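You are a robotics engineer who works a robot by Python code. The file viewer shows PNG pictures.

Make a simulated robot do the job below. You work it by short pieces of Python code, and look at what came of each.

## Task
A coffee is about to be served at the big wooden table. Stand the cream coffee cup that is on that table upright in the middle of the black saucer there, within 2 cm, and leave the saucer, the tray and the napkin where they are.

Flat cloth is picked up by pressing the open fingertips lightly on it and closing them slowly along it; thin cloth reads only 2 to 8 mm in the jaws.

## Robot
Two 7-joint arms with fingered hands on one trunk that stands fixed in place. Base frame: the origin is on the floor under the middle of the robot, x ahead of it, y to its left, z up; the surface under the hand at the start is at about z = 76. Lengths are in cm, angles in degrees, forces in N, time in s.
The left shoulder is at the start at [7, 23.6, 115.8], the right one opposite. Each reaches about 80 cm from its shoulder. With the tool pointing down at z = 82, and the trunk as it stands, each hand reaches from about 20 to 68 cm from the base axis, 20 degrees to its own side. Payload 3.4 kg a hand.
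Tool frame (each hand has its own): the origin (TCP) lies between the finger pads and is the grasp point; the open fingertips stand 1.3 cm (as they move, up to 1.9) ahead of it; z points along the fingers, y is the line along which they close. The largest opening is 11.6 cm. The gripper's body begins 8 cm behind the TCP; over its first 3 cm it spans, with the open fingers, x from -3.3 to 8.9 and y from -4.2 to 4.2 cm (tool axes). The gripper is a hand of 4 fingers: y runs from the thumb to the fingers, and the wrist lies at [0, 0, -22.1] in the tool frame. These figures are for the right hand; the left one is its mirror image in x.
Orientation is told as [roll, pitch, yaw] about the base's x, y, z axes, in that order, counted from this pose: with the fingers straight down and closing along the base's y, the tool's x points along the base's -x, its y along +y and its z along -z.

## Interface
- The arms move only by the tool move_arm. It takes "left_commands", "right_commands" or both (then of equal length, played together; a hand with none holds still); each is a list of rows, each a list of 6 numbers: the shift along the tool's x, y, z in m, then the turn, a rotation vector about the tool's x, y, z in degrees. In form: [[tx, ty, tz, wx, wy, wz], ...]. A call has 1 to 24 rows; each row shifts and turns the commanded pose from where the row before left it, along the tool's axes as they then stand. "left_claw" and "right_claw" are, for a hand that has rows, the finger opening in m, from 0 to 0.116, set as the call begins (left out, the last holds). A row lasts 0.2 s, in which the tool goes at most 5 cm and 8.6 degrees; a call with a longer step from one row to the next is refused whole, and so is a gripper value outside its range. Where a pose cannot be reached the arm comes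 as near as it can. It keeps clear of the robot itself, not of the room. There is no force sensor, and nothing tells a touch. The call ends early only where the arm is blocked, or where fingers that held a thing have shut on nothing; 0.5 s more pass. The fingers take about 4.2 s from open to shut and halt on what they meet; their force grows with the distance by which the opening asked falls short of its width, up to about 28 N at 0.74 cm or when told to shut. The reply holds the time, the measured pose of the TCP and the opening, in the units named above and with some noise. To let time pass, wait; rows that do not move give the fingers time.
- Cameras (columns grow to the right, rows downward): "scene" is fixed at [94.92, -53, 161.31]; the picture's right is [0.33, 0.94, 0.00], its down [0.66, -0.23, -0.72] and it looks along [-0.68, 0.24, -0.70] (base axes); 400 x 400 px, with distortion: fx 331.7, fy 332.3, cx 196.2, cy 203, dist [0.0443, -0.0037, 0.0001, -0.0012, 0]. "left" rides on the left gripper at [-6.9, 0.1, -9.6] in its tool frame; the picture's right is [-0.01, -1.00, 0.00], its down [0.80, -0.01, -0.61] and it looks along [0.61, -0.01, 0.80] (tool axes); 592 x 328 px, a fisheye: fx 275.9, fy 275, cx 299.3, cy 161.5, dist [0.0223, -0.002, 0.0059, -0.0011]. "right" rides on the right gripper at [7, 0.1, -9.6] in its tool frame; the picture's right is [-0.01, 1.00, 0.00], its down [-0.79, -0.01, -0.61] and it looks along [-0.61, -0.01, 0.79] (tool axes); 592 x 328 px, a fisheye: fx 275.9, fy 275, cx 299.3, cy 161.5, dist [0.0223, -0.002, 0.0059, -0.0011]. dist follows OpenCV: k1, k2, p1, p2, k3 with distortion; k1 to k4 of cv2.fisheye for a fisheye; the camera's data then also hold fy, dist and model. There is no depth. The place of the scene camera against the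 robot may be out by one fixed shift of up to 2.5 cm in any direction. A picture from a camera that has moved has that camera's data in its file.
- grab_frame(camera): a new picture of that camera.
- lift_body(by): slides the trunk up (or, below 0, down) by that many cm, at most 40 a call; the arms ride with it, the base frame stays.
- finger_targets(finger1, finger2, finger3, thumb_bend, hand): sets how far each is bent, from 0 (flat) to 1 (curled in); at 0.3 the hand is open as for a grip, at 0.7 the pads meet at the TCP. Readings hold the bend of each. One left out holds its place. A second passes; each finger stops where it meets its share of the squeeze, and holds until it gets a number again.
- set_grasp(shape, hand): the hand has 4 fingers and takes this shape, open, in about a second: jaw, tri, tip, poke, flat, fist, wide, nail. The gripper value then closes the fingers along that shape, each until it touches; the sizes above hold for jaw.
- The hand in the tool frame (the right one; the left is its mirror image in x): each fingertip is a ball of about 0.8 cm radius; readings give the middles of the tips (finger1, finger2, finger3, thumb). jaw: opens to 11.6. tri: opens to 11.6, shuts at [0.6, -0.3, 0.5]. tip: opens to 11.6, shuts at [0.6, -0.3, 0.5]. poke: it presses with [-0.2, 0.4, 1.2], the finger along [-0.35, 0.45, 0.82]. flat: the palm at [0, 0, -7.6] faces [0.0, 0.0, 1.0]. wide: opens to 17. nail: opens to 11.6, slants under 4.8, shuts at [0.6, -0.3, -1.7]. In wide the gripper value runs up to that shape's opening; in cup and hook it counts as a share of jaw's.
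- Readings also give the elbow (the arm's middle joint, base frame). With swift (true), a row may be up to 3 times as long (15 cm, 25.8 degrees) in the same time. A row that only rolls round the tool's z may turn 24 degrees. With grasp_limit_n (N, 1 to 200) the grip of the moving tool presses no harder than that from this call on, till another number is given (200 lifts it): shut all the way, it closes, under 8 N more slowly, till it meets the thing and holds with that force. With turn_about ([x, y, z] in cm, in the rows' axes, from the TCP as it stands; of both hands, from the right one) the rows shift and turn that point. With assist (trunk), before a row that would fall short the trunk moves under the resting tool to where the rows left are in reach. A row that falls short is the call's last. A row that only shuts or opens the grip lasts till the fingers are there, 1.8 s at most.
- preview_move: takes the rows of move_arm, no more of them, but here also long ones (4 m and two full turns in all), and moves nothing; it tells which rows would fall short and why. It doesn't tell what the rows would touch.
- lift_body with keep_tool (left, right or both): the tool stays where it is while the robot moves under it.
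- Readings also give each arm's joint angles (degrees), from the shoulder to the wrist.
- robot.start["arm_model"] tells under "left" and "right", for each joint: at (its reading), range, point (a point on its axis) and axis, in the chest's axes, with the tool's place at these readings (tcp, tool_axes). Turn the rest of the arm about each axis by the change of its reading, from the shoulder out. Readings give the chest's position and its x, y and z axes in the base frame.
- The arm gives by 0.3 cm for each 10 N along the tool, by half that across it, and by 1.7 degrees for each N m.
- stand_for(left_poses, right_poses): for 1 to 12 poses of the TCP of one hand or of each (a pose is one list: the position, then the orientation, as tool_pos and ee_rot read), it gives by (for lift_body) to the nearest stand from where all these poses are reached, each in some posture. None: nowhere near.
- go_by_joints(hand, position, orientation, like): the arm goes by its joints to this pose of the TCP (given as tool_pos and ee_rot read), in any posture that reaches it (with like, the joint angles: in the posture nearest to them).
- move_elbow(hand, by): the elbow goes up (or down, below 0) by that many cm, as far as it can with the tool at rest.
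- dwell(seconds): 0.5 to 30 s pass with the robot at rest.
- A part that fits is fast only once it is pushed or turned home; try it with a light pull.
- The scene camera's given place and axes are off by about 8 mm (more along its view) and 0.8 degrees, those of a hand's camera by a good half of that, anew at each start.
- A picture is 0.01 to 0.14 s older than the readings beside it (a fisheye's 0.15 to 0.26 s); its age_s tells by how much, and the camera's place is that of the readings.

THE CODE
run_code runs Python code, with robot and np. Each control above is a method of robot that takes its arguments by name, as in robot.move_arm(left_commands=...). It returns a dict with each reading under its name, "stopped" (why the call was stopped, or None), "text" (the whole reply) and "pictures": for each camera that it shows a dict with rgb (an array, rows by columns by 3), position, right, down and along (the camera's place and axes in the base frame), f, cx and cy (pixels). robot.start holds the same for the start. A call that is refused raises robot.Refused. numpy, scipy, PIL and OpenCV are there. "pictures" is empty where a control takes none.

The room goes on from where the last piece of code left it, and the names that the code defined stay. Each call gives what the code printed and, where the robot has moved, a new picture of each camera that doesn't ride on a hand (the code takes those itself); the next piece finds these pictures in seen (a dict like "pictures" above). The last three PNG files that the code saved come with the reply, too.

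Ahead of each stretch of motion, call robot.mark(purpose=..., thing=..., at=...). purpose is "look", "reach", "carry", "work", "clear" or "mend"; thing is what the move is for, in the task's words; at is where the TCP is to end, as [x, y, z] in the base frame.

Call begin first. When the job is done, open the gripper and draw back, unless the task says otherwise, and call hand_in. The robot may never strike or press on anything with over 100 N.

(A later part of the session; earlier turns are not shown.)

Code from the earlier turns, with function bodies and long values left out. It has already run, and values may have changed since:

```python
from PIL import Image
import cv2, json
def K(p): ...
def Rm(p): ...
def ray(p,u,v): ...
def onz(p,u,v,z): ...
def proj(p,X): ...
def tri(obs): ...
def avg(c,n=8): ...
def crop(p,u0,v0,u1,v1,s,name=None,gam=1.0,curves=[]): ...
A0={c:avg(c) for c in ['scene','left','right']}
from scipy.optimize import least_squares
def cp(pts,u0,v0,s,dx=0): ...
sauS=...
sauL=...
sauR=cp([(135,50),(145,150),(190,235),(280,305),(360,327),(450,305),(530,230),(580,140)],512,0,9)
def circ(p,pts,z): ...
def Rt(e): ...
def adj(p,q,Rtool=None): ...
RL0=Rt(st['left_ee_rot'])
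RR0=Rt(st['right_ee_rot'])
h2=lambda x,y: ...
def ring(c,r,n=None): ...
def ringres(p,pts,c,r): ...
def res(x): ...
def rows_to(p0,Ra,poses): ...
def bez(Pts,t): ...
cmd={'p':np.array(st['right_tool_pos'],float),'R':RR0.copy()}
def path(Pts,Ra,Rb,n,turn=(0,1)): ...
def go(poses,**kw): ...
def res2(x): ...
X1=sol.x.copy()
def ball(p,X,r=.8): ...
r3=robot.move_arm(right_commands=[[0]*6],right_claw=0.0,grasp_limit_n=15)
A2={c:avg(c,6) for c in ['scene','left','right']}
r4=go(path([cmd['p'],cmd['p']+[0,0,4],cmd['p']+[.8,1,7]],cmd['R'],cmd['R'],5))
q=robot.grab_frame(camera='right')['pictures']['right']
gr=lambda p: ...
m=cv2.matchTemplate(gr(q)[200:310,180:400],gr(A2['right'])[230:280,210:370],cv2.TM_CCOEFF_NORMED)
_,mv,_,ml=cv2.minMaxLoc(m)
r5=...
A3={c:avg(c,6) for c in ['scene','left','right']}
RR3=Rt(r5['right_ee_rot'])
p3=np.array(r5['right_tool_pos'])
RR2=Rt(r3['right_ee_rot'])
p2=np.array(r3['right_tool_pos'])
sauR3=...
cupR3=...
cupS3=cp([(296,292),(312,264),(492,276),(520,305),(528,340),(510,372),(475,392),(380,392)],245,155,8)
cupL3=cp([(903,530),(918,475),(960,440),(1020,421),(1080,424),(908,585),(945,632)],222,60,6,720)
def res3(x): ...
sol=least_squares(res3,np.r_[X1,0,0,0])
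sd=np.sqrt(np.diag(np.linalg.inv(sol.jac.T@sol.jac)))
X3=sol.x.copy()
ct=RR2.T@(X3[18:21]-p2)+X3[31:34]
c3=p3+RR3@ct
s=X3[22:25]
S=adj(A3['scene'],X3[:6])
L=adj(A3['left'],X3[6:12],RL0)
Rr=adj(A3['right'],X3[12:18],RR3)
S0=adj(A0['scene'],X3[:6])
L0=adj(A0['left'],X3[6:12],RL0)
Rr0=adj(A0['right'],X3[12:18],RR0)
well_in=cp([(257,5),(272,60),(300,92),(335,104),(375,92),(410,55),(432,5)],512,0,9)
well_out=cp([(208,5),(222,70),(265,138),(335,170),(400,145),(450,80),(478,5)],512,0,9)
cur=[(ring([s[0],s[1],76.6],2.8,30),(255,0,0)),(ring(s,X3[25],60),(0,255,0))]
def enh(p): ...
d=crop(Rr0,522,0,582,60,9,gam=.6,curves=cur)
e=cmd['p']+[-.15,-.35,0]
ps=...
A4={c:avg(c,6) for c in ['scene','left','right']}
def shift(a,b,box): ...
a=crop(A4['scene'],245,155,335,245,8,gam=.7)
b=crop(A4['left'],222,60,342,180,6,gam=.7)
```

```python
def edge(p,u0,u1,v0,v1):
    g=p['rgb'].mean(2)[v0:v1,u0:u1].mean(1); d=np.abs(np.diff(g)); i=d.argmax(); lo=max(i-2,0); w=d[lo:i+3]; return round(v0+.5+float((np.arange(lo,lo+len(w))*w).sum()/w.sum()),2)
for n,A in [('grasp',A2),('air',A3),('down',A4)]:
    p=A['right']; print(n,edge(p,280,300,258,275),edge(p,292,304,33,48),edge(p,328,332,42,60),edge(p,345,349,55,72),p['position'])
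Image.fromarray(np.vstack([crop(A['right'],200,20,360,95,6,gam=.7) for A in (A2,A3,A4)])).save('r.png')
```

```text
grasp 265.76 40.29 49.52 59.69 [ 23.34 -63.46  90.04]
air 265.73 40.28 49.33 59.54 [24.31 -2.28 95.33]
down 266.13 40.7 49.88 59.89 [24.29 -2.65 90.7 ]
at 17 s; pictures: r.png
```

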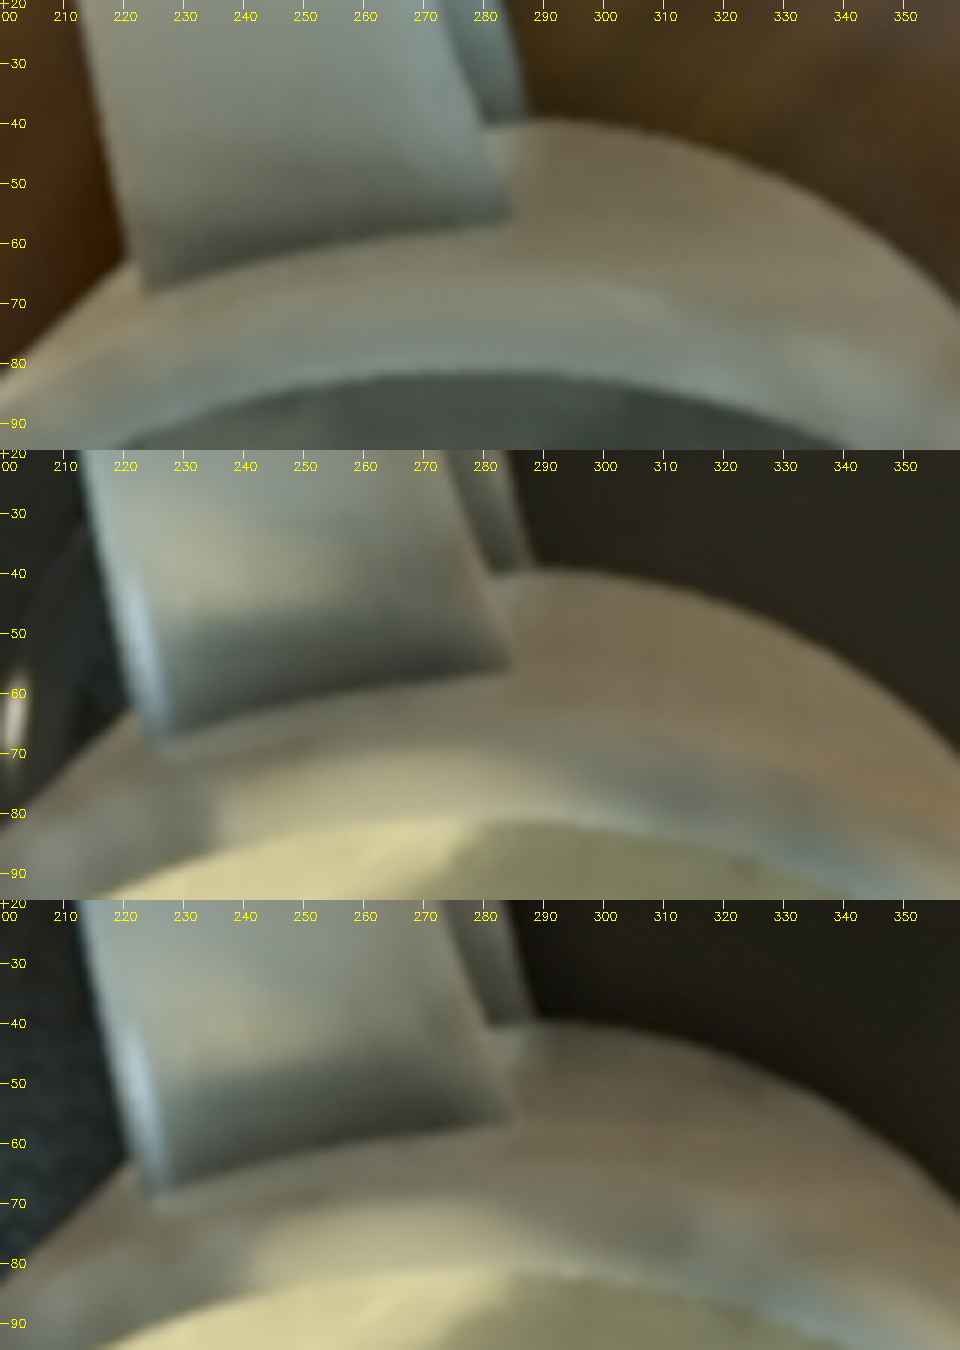

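```python
robot.mark(purpose='carry',thing='cream coffee cup',at=[29.3,2.3,81.0])
r7=go([(cmd['p']+[0,0,-.25],cmd['R'])])
A5={c:avg(c,6) for c in ['right']}
p=A5['right']; print(edge(p,280,300,258,275),edge(p,292,304,33,48),edge(p,328,332,42,60),edge(p,345,349,55,72),p['position'])
```

```text
max step 0.25 0.0
None {'t': 18.0, 'left_tool_pos': [51.9, -1.0, 118.0], 'right_tool_pos': [29.3, 2.31, 81.15], 'right_ee_rot': [0.2, -0.1, 44.9], 'right_width': 7.41, 'right_shape': 'jaw', 'right_bend': [0.45, 0.44, 0.44, 0.45], 'right_fingertips': [[1.93, 4.47, 0.49], [-1.87, 4.61, 0.49], [-1.93, -4.64, 0.46], [1.83, -4.45, 0.42]], 'right_joint angles': [62.9, 15.5, -92.0, 114.2, -117.7, 92.3, 143.8], 'right_elbow': [31.3, -27.96, 103.63], "right joints allow a turn about the tool's z of": [50.0, -320.0], 'chest position': [0.39, -0.03, 115.89]}
266.3 40.66 49.88 59.89 [24.28 -2.78 90.86]
at 18 s; pictures: scene
```

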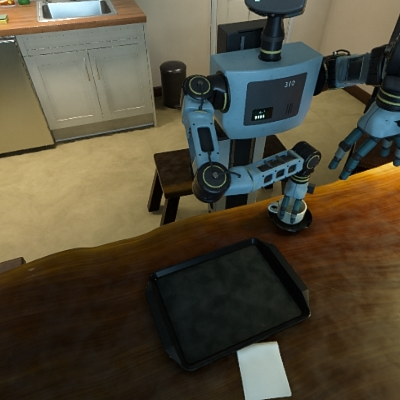

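```python
end=np.array([33,-7,97.])
robot.mark(purpose='clear',thing='cream coffee cup',at=[float(a) for a in end])
r8=robot.move_arm(right_commands=[[0]*6],right_claw=0.116)
print(r8['stopped'],r8['right_width'],r8['right_tool_pos'],r8['right_fingertips'])
if r8['right_width']>10.8:
    r9=go(path([cmd['p'],cmd['p']+[0,0,8],cmd['p']+[0,0,13],cmd['p']+[0,0,15],end],cmd['R'],cmd['R'],9))
A6={c:avg(c,6) for c in ['scene','left','right']}
crop(A6['right'],0,0,592,328,2,'r.png',gam=.7)
a=crop(A6['scene'],250,176,330,256,9,gam=.7); b=crop(A6['left'],242,83,322,163,9,gam=.7)
Image.fromarray(np.hstack([a,b])).save('cup.png')
Image.fromarray(np.hstack([crop(A['scene'],120,180,340,400,3,gam=.7) for A in (A0,A6)])).save('s.png')
```

```text
None 11.59 [29.29, 2.32, 80.95] [[1.87, 6.61, 0.44], [-1.92, 6.68, 0.5], [-1.9, -6.63, 0.52], [1.87, -6.61, 0.53]]
max step 3.235886802426332 0.0
None {'t': 21.5, 'left_tool_pos': [51.85, -1.07, 117.89], 'right_tool_pos': [32.84, -6.99, 97.08], 'right_ee_rot': [0.2, -0.2, 44.9], 'right_width': 11.59, 'right_shape': 'jaw', 'right_bend': [0.29, 0.3, 0.3, 0.28], 'right_fingertips': [[1.87, 6.61, 0.44], [-1.91, 6.73, 0.45], [-1.9, -6.63, 0.52], [1.87, -6.61, 0.53]], 'right_joint angles': [85.2, 34.8, -78.4, 127.7, -87.9, 99.4, 137.7], 'right_elbow': [30.86, -37.16, 114.19], "right joints allow a turn about the tool's z of": [30.0, -310.0], 'chest position': [0.35, -0.13, 115.78]}
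at 21 s; pictures: scene, r.png, cup.png, s.png
```

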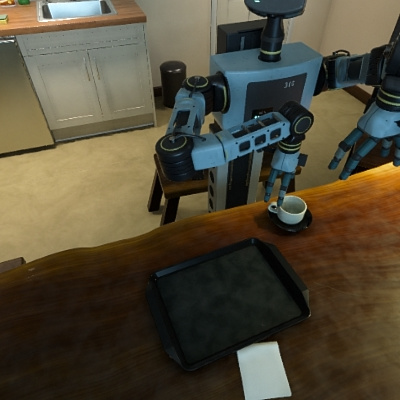

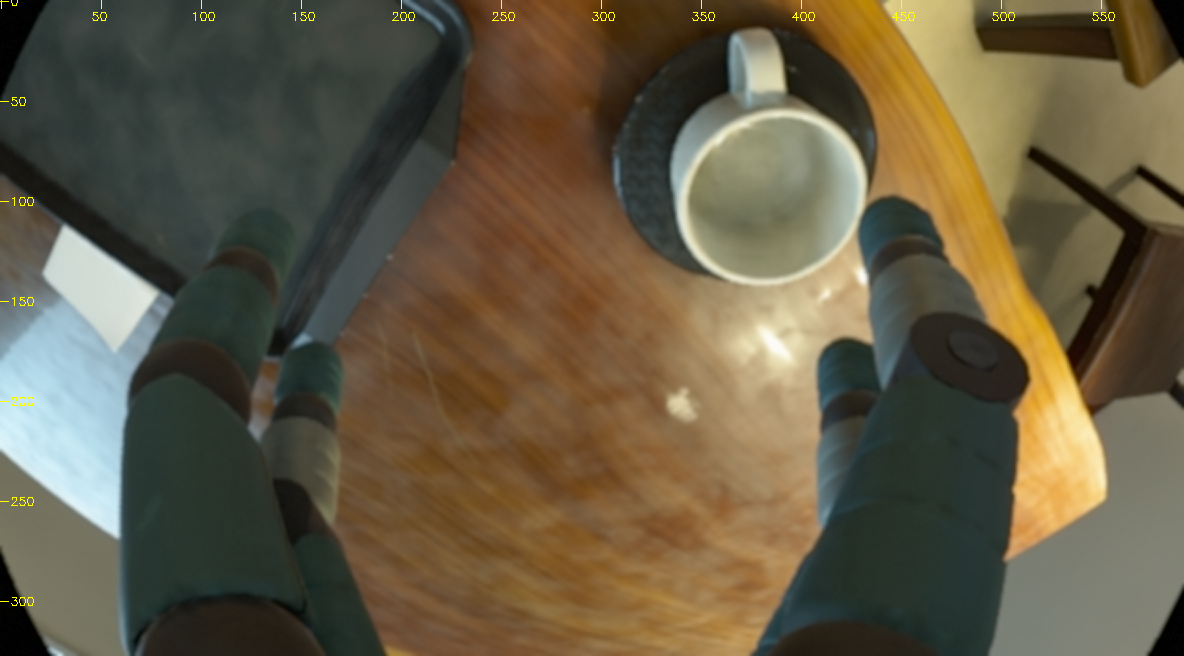

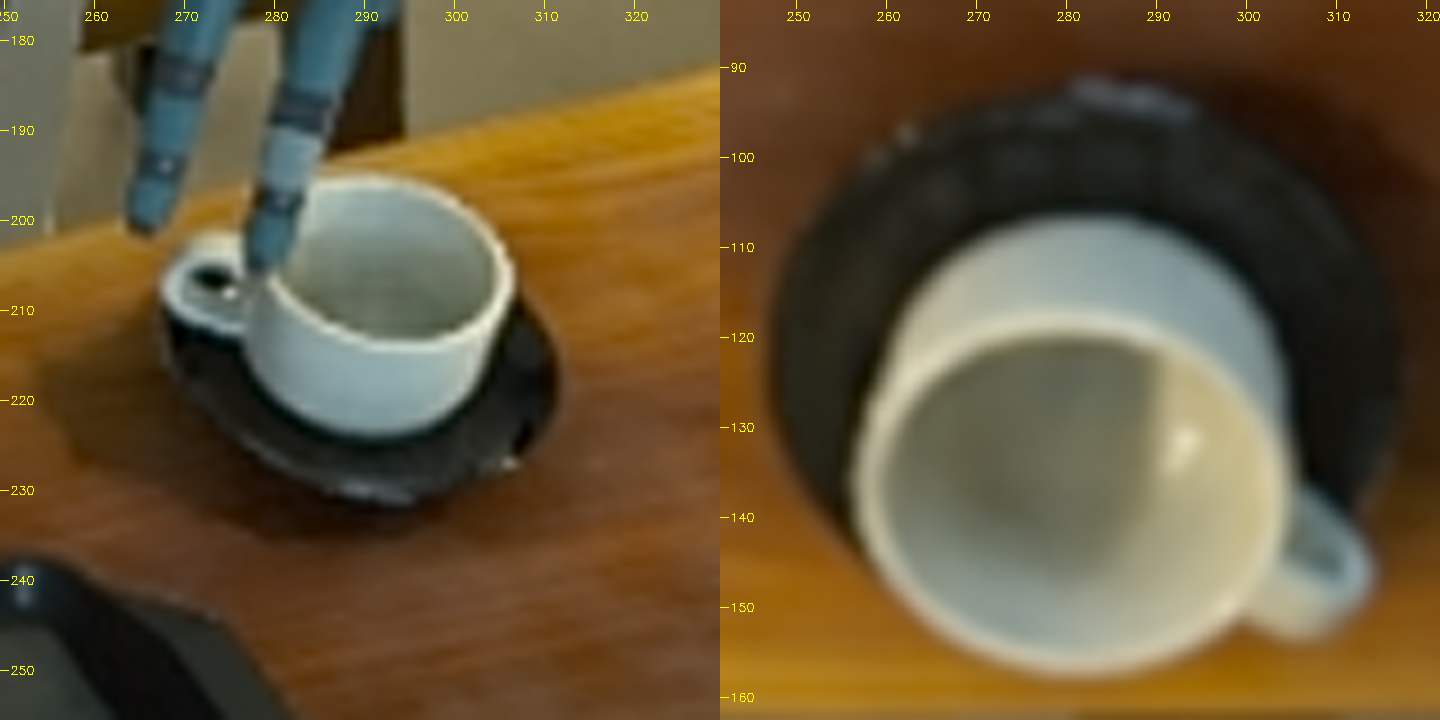

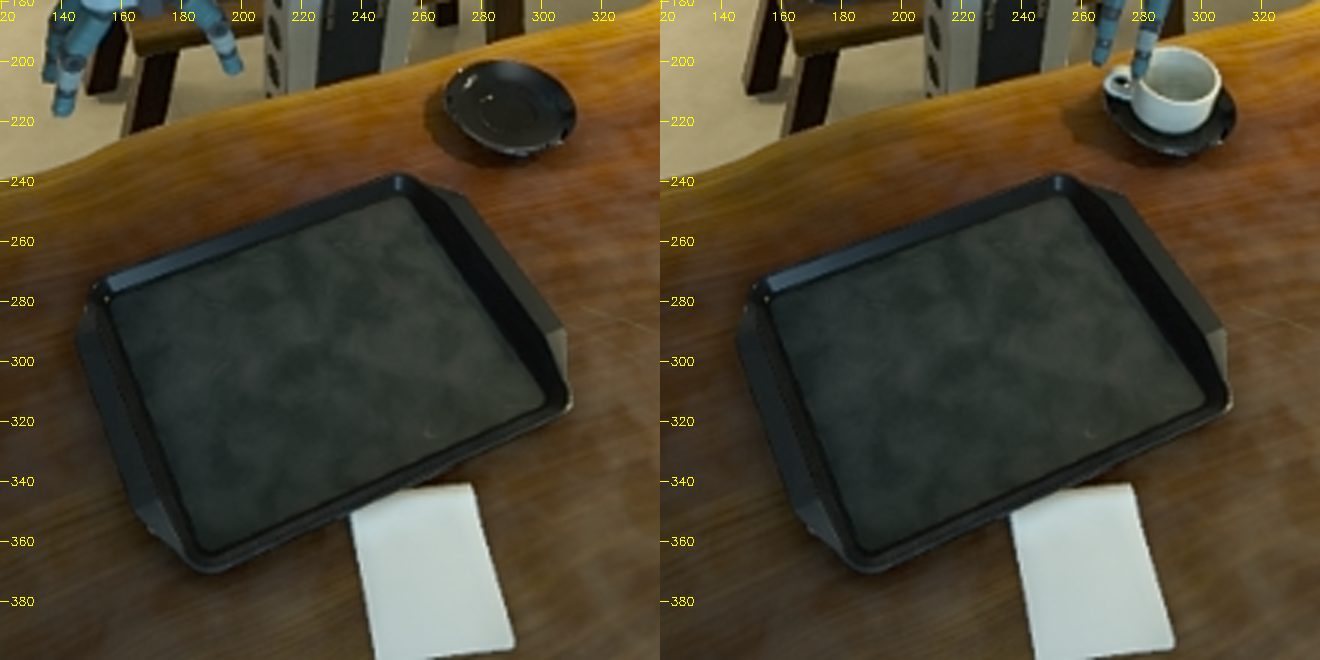

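```python
L=adj(A6['left'],X3[6:12],RL0);Rr=adj(A6['right'],X3[12:18],Rt(r9['right_ee_rot']));S=adj(A6['scene'],X3[:6])
cl=cp([(853,490),(880,400),(960,332),(1075,308),(1190,338),(1265,410),(1292,500),(1260,595),(1180,658),(1080,678),(970,655),(885,585)],242,83,9,720)
sl=cp([(770,350),(790,240),(870,152),(960,108),(1080,88),(1200,105),(1300,170),(1370,260),(1398,380),(1375,480),(850,550),(790,460)],242,83,9,720)
cr=[h2(*a) for a in [(677,205),(690,155),(730,118),(780,104),(830,118),(860,155),(867,195),(850,240),(815,272),(765,285),(720,275),(688,245)]]
sr=[h2(*a) for a in [(613,165),(625,115),(660,68),(705,39),(800,38),(845,72),(870,115),(877,150),(622,205),(650,247),(690,271)]]
cs=cp([(320,181),(380,174),(440,188),(490,222),(513,272),(500,317),(460,345),(400,353),(340,340),(290,308)],250,176,9)
print('left',circ(L,cl,83.1),circ(L,sl,78.1)); print('right',circ(Rr,cr,83.1),circ(Rr,sr,78.1)); print('scene',circ(S,cs,83.1),circ(S,sauS,78.1))
```

```text
left (array([29.53,  2.57,  4.72]), 0.03) (array([29.6 ,  2.67,  7.33]), 0.08)
right (array([29.29,  2.07,  4.7 ]), 0.04) (array([29.39,  2.23,  7.44]), 0.06)
scene (array([29.54,  2.49,  4.73]), 0.08) (array([29.38,  2.58,  7.47]), 0.13)
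at 21 s; pictures: none, as the robot has not moved
```

Request:
hand_in()

```text
Handed in.
```

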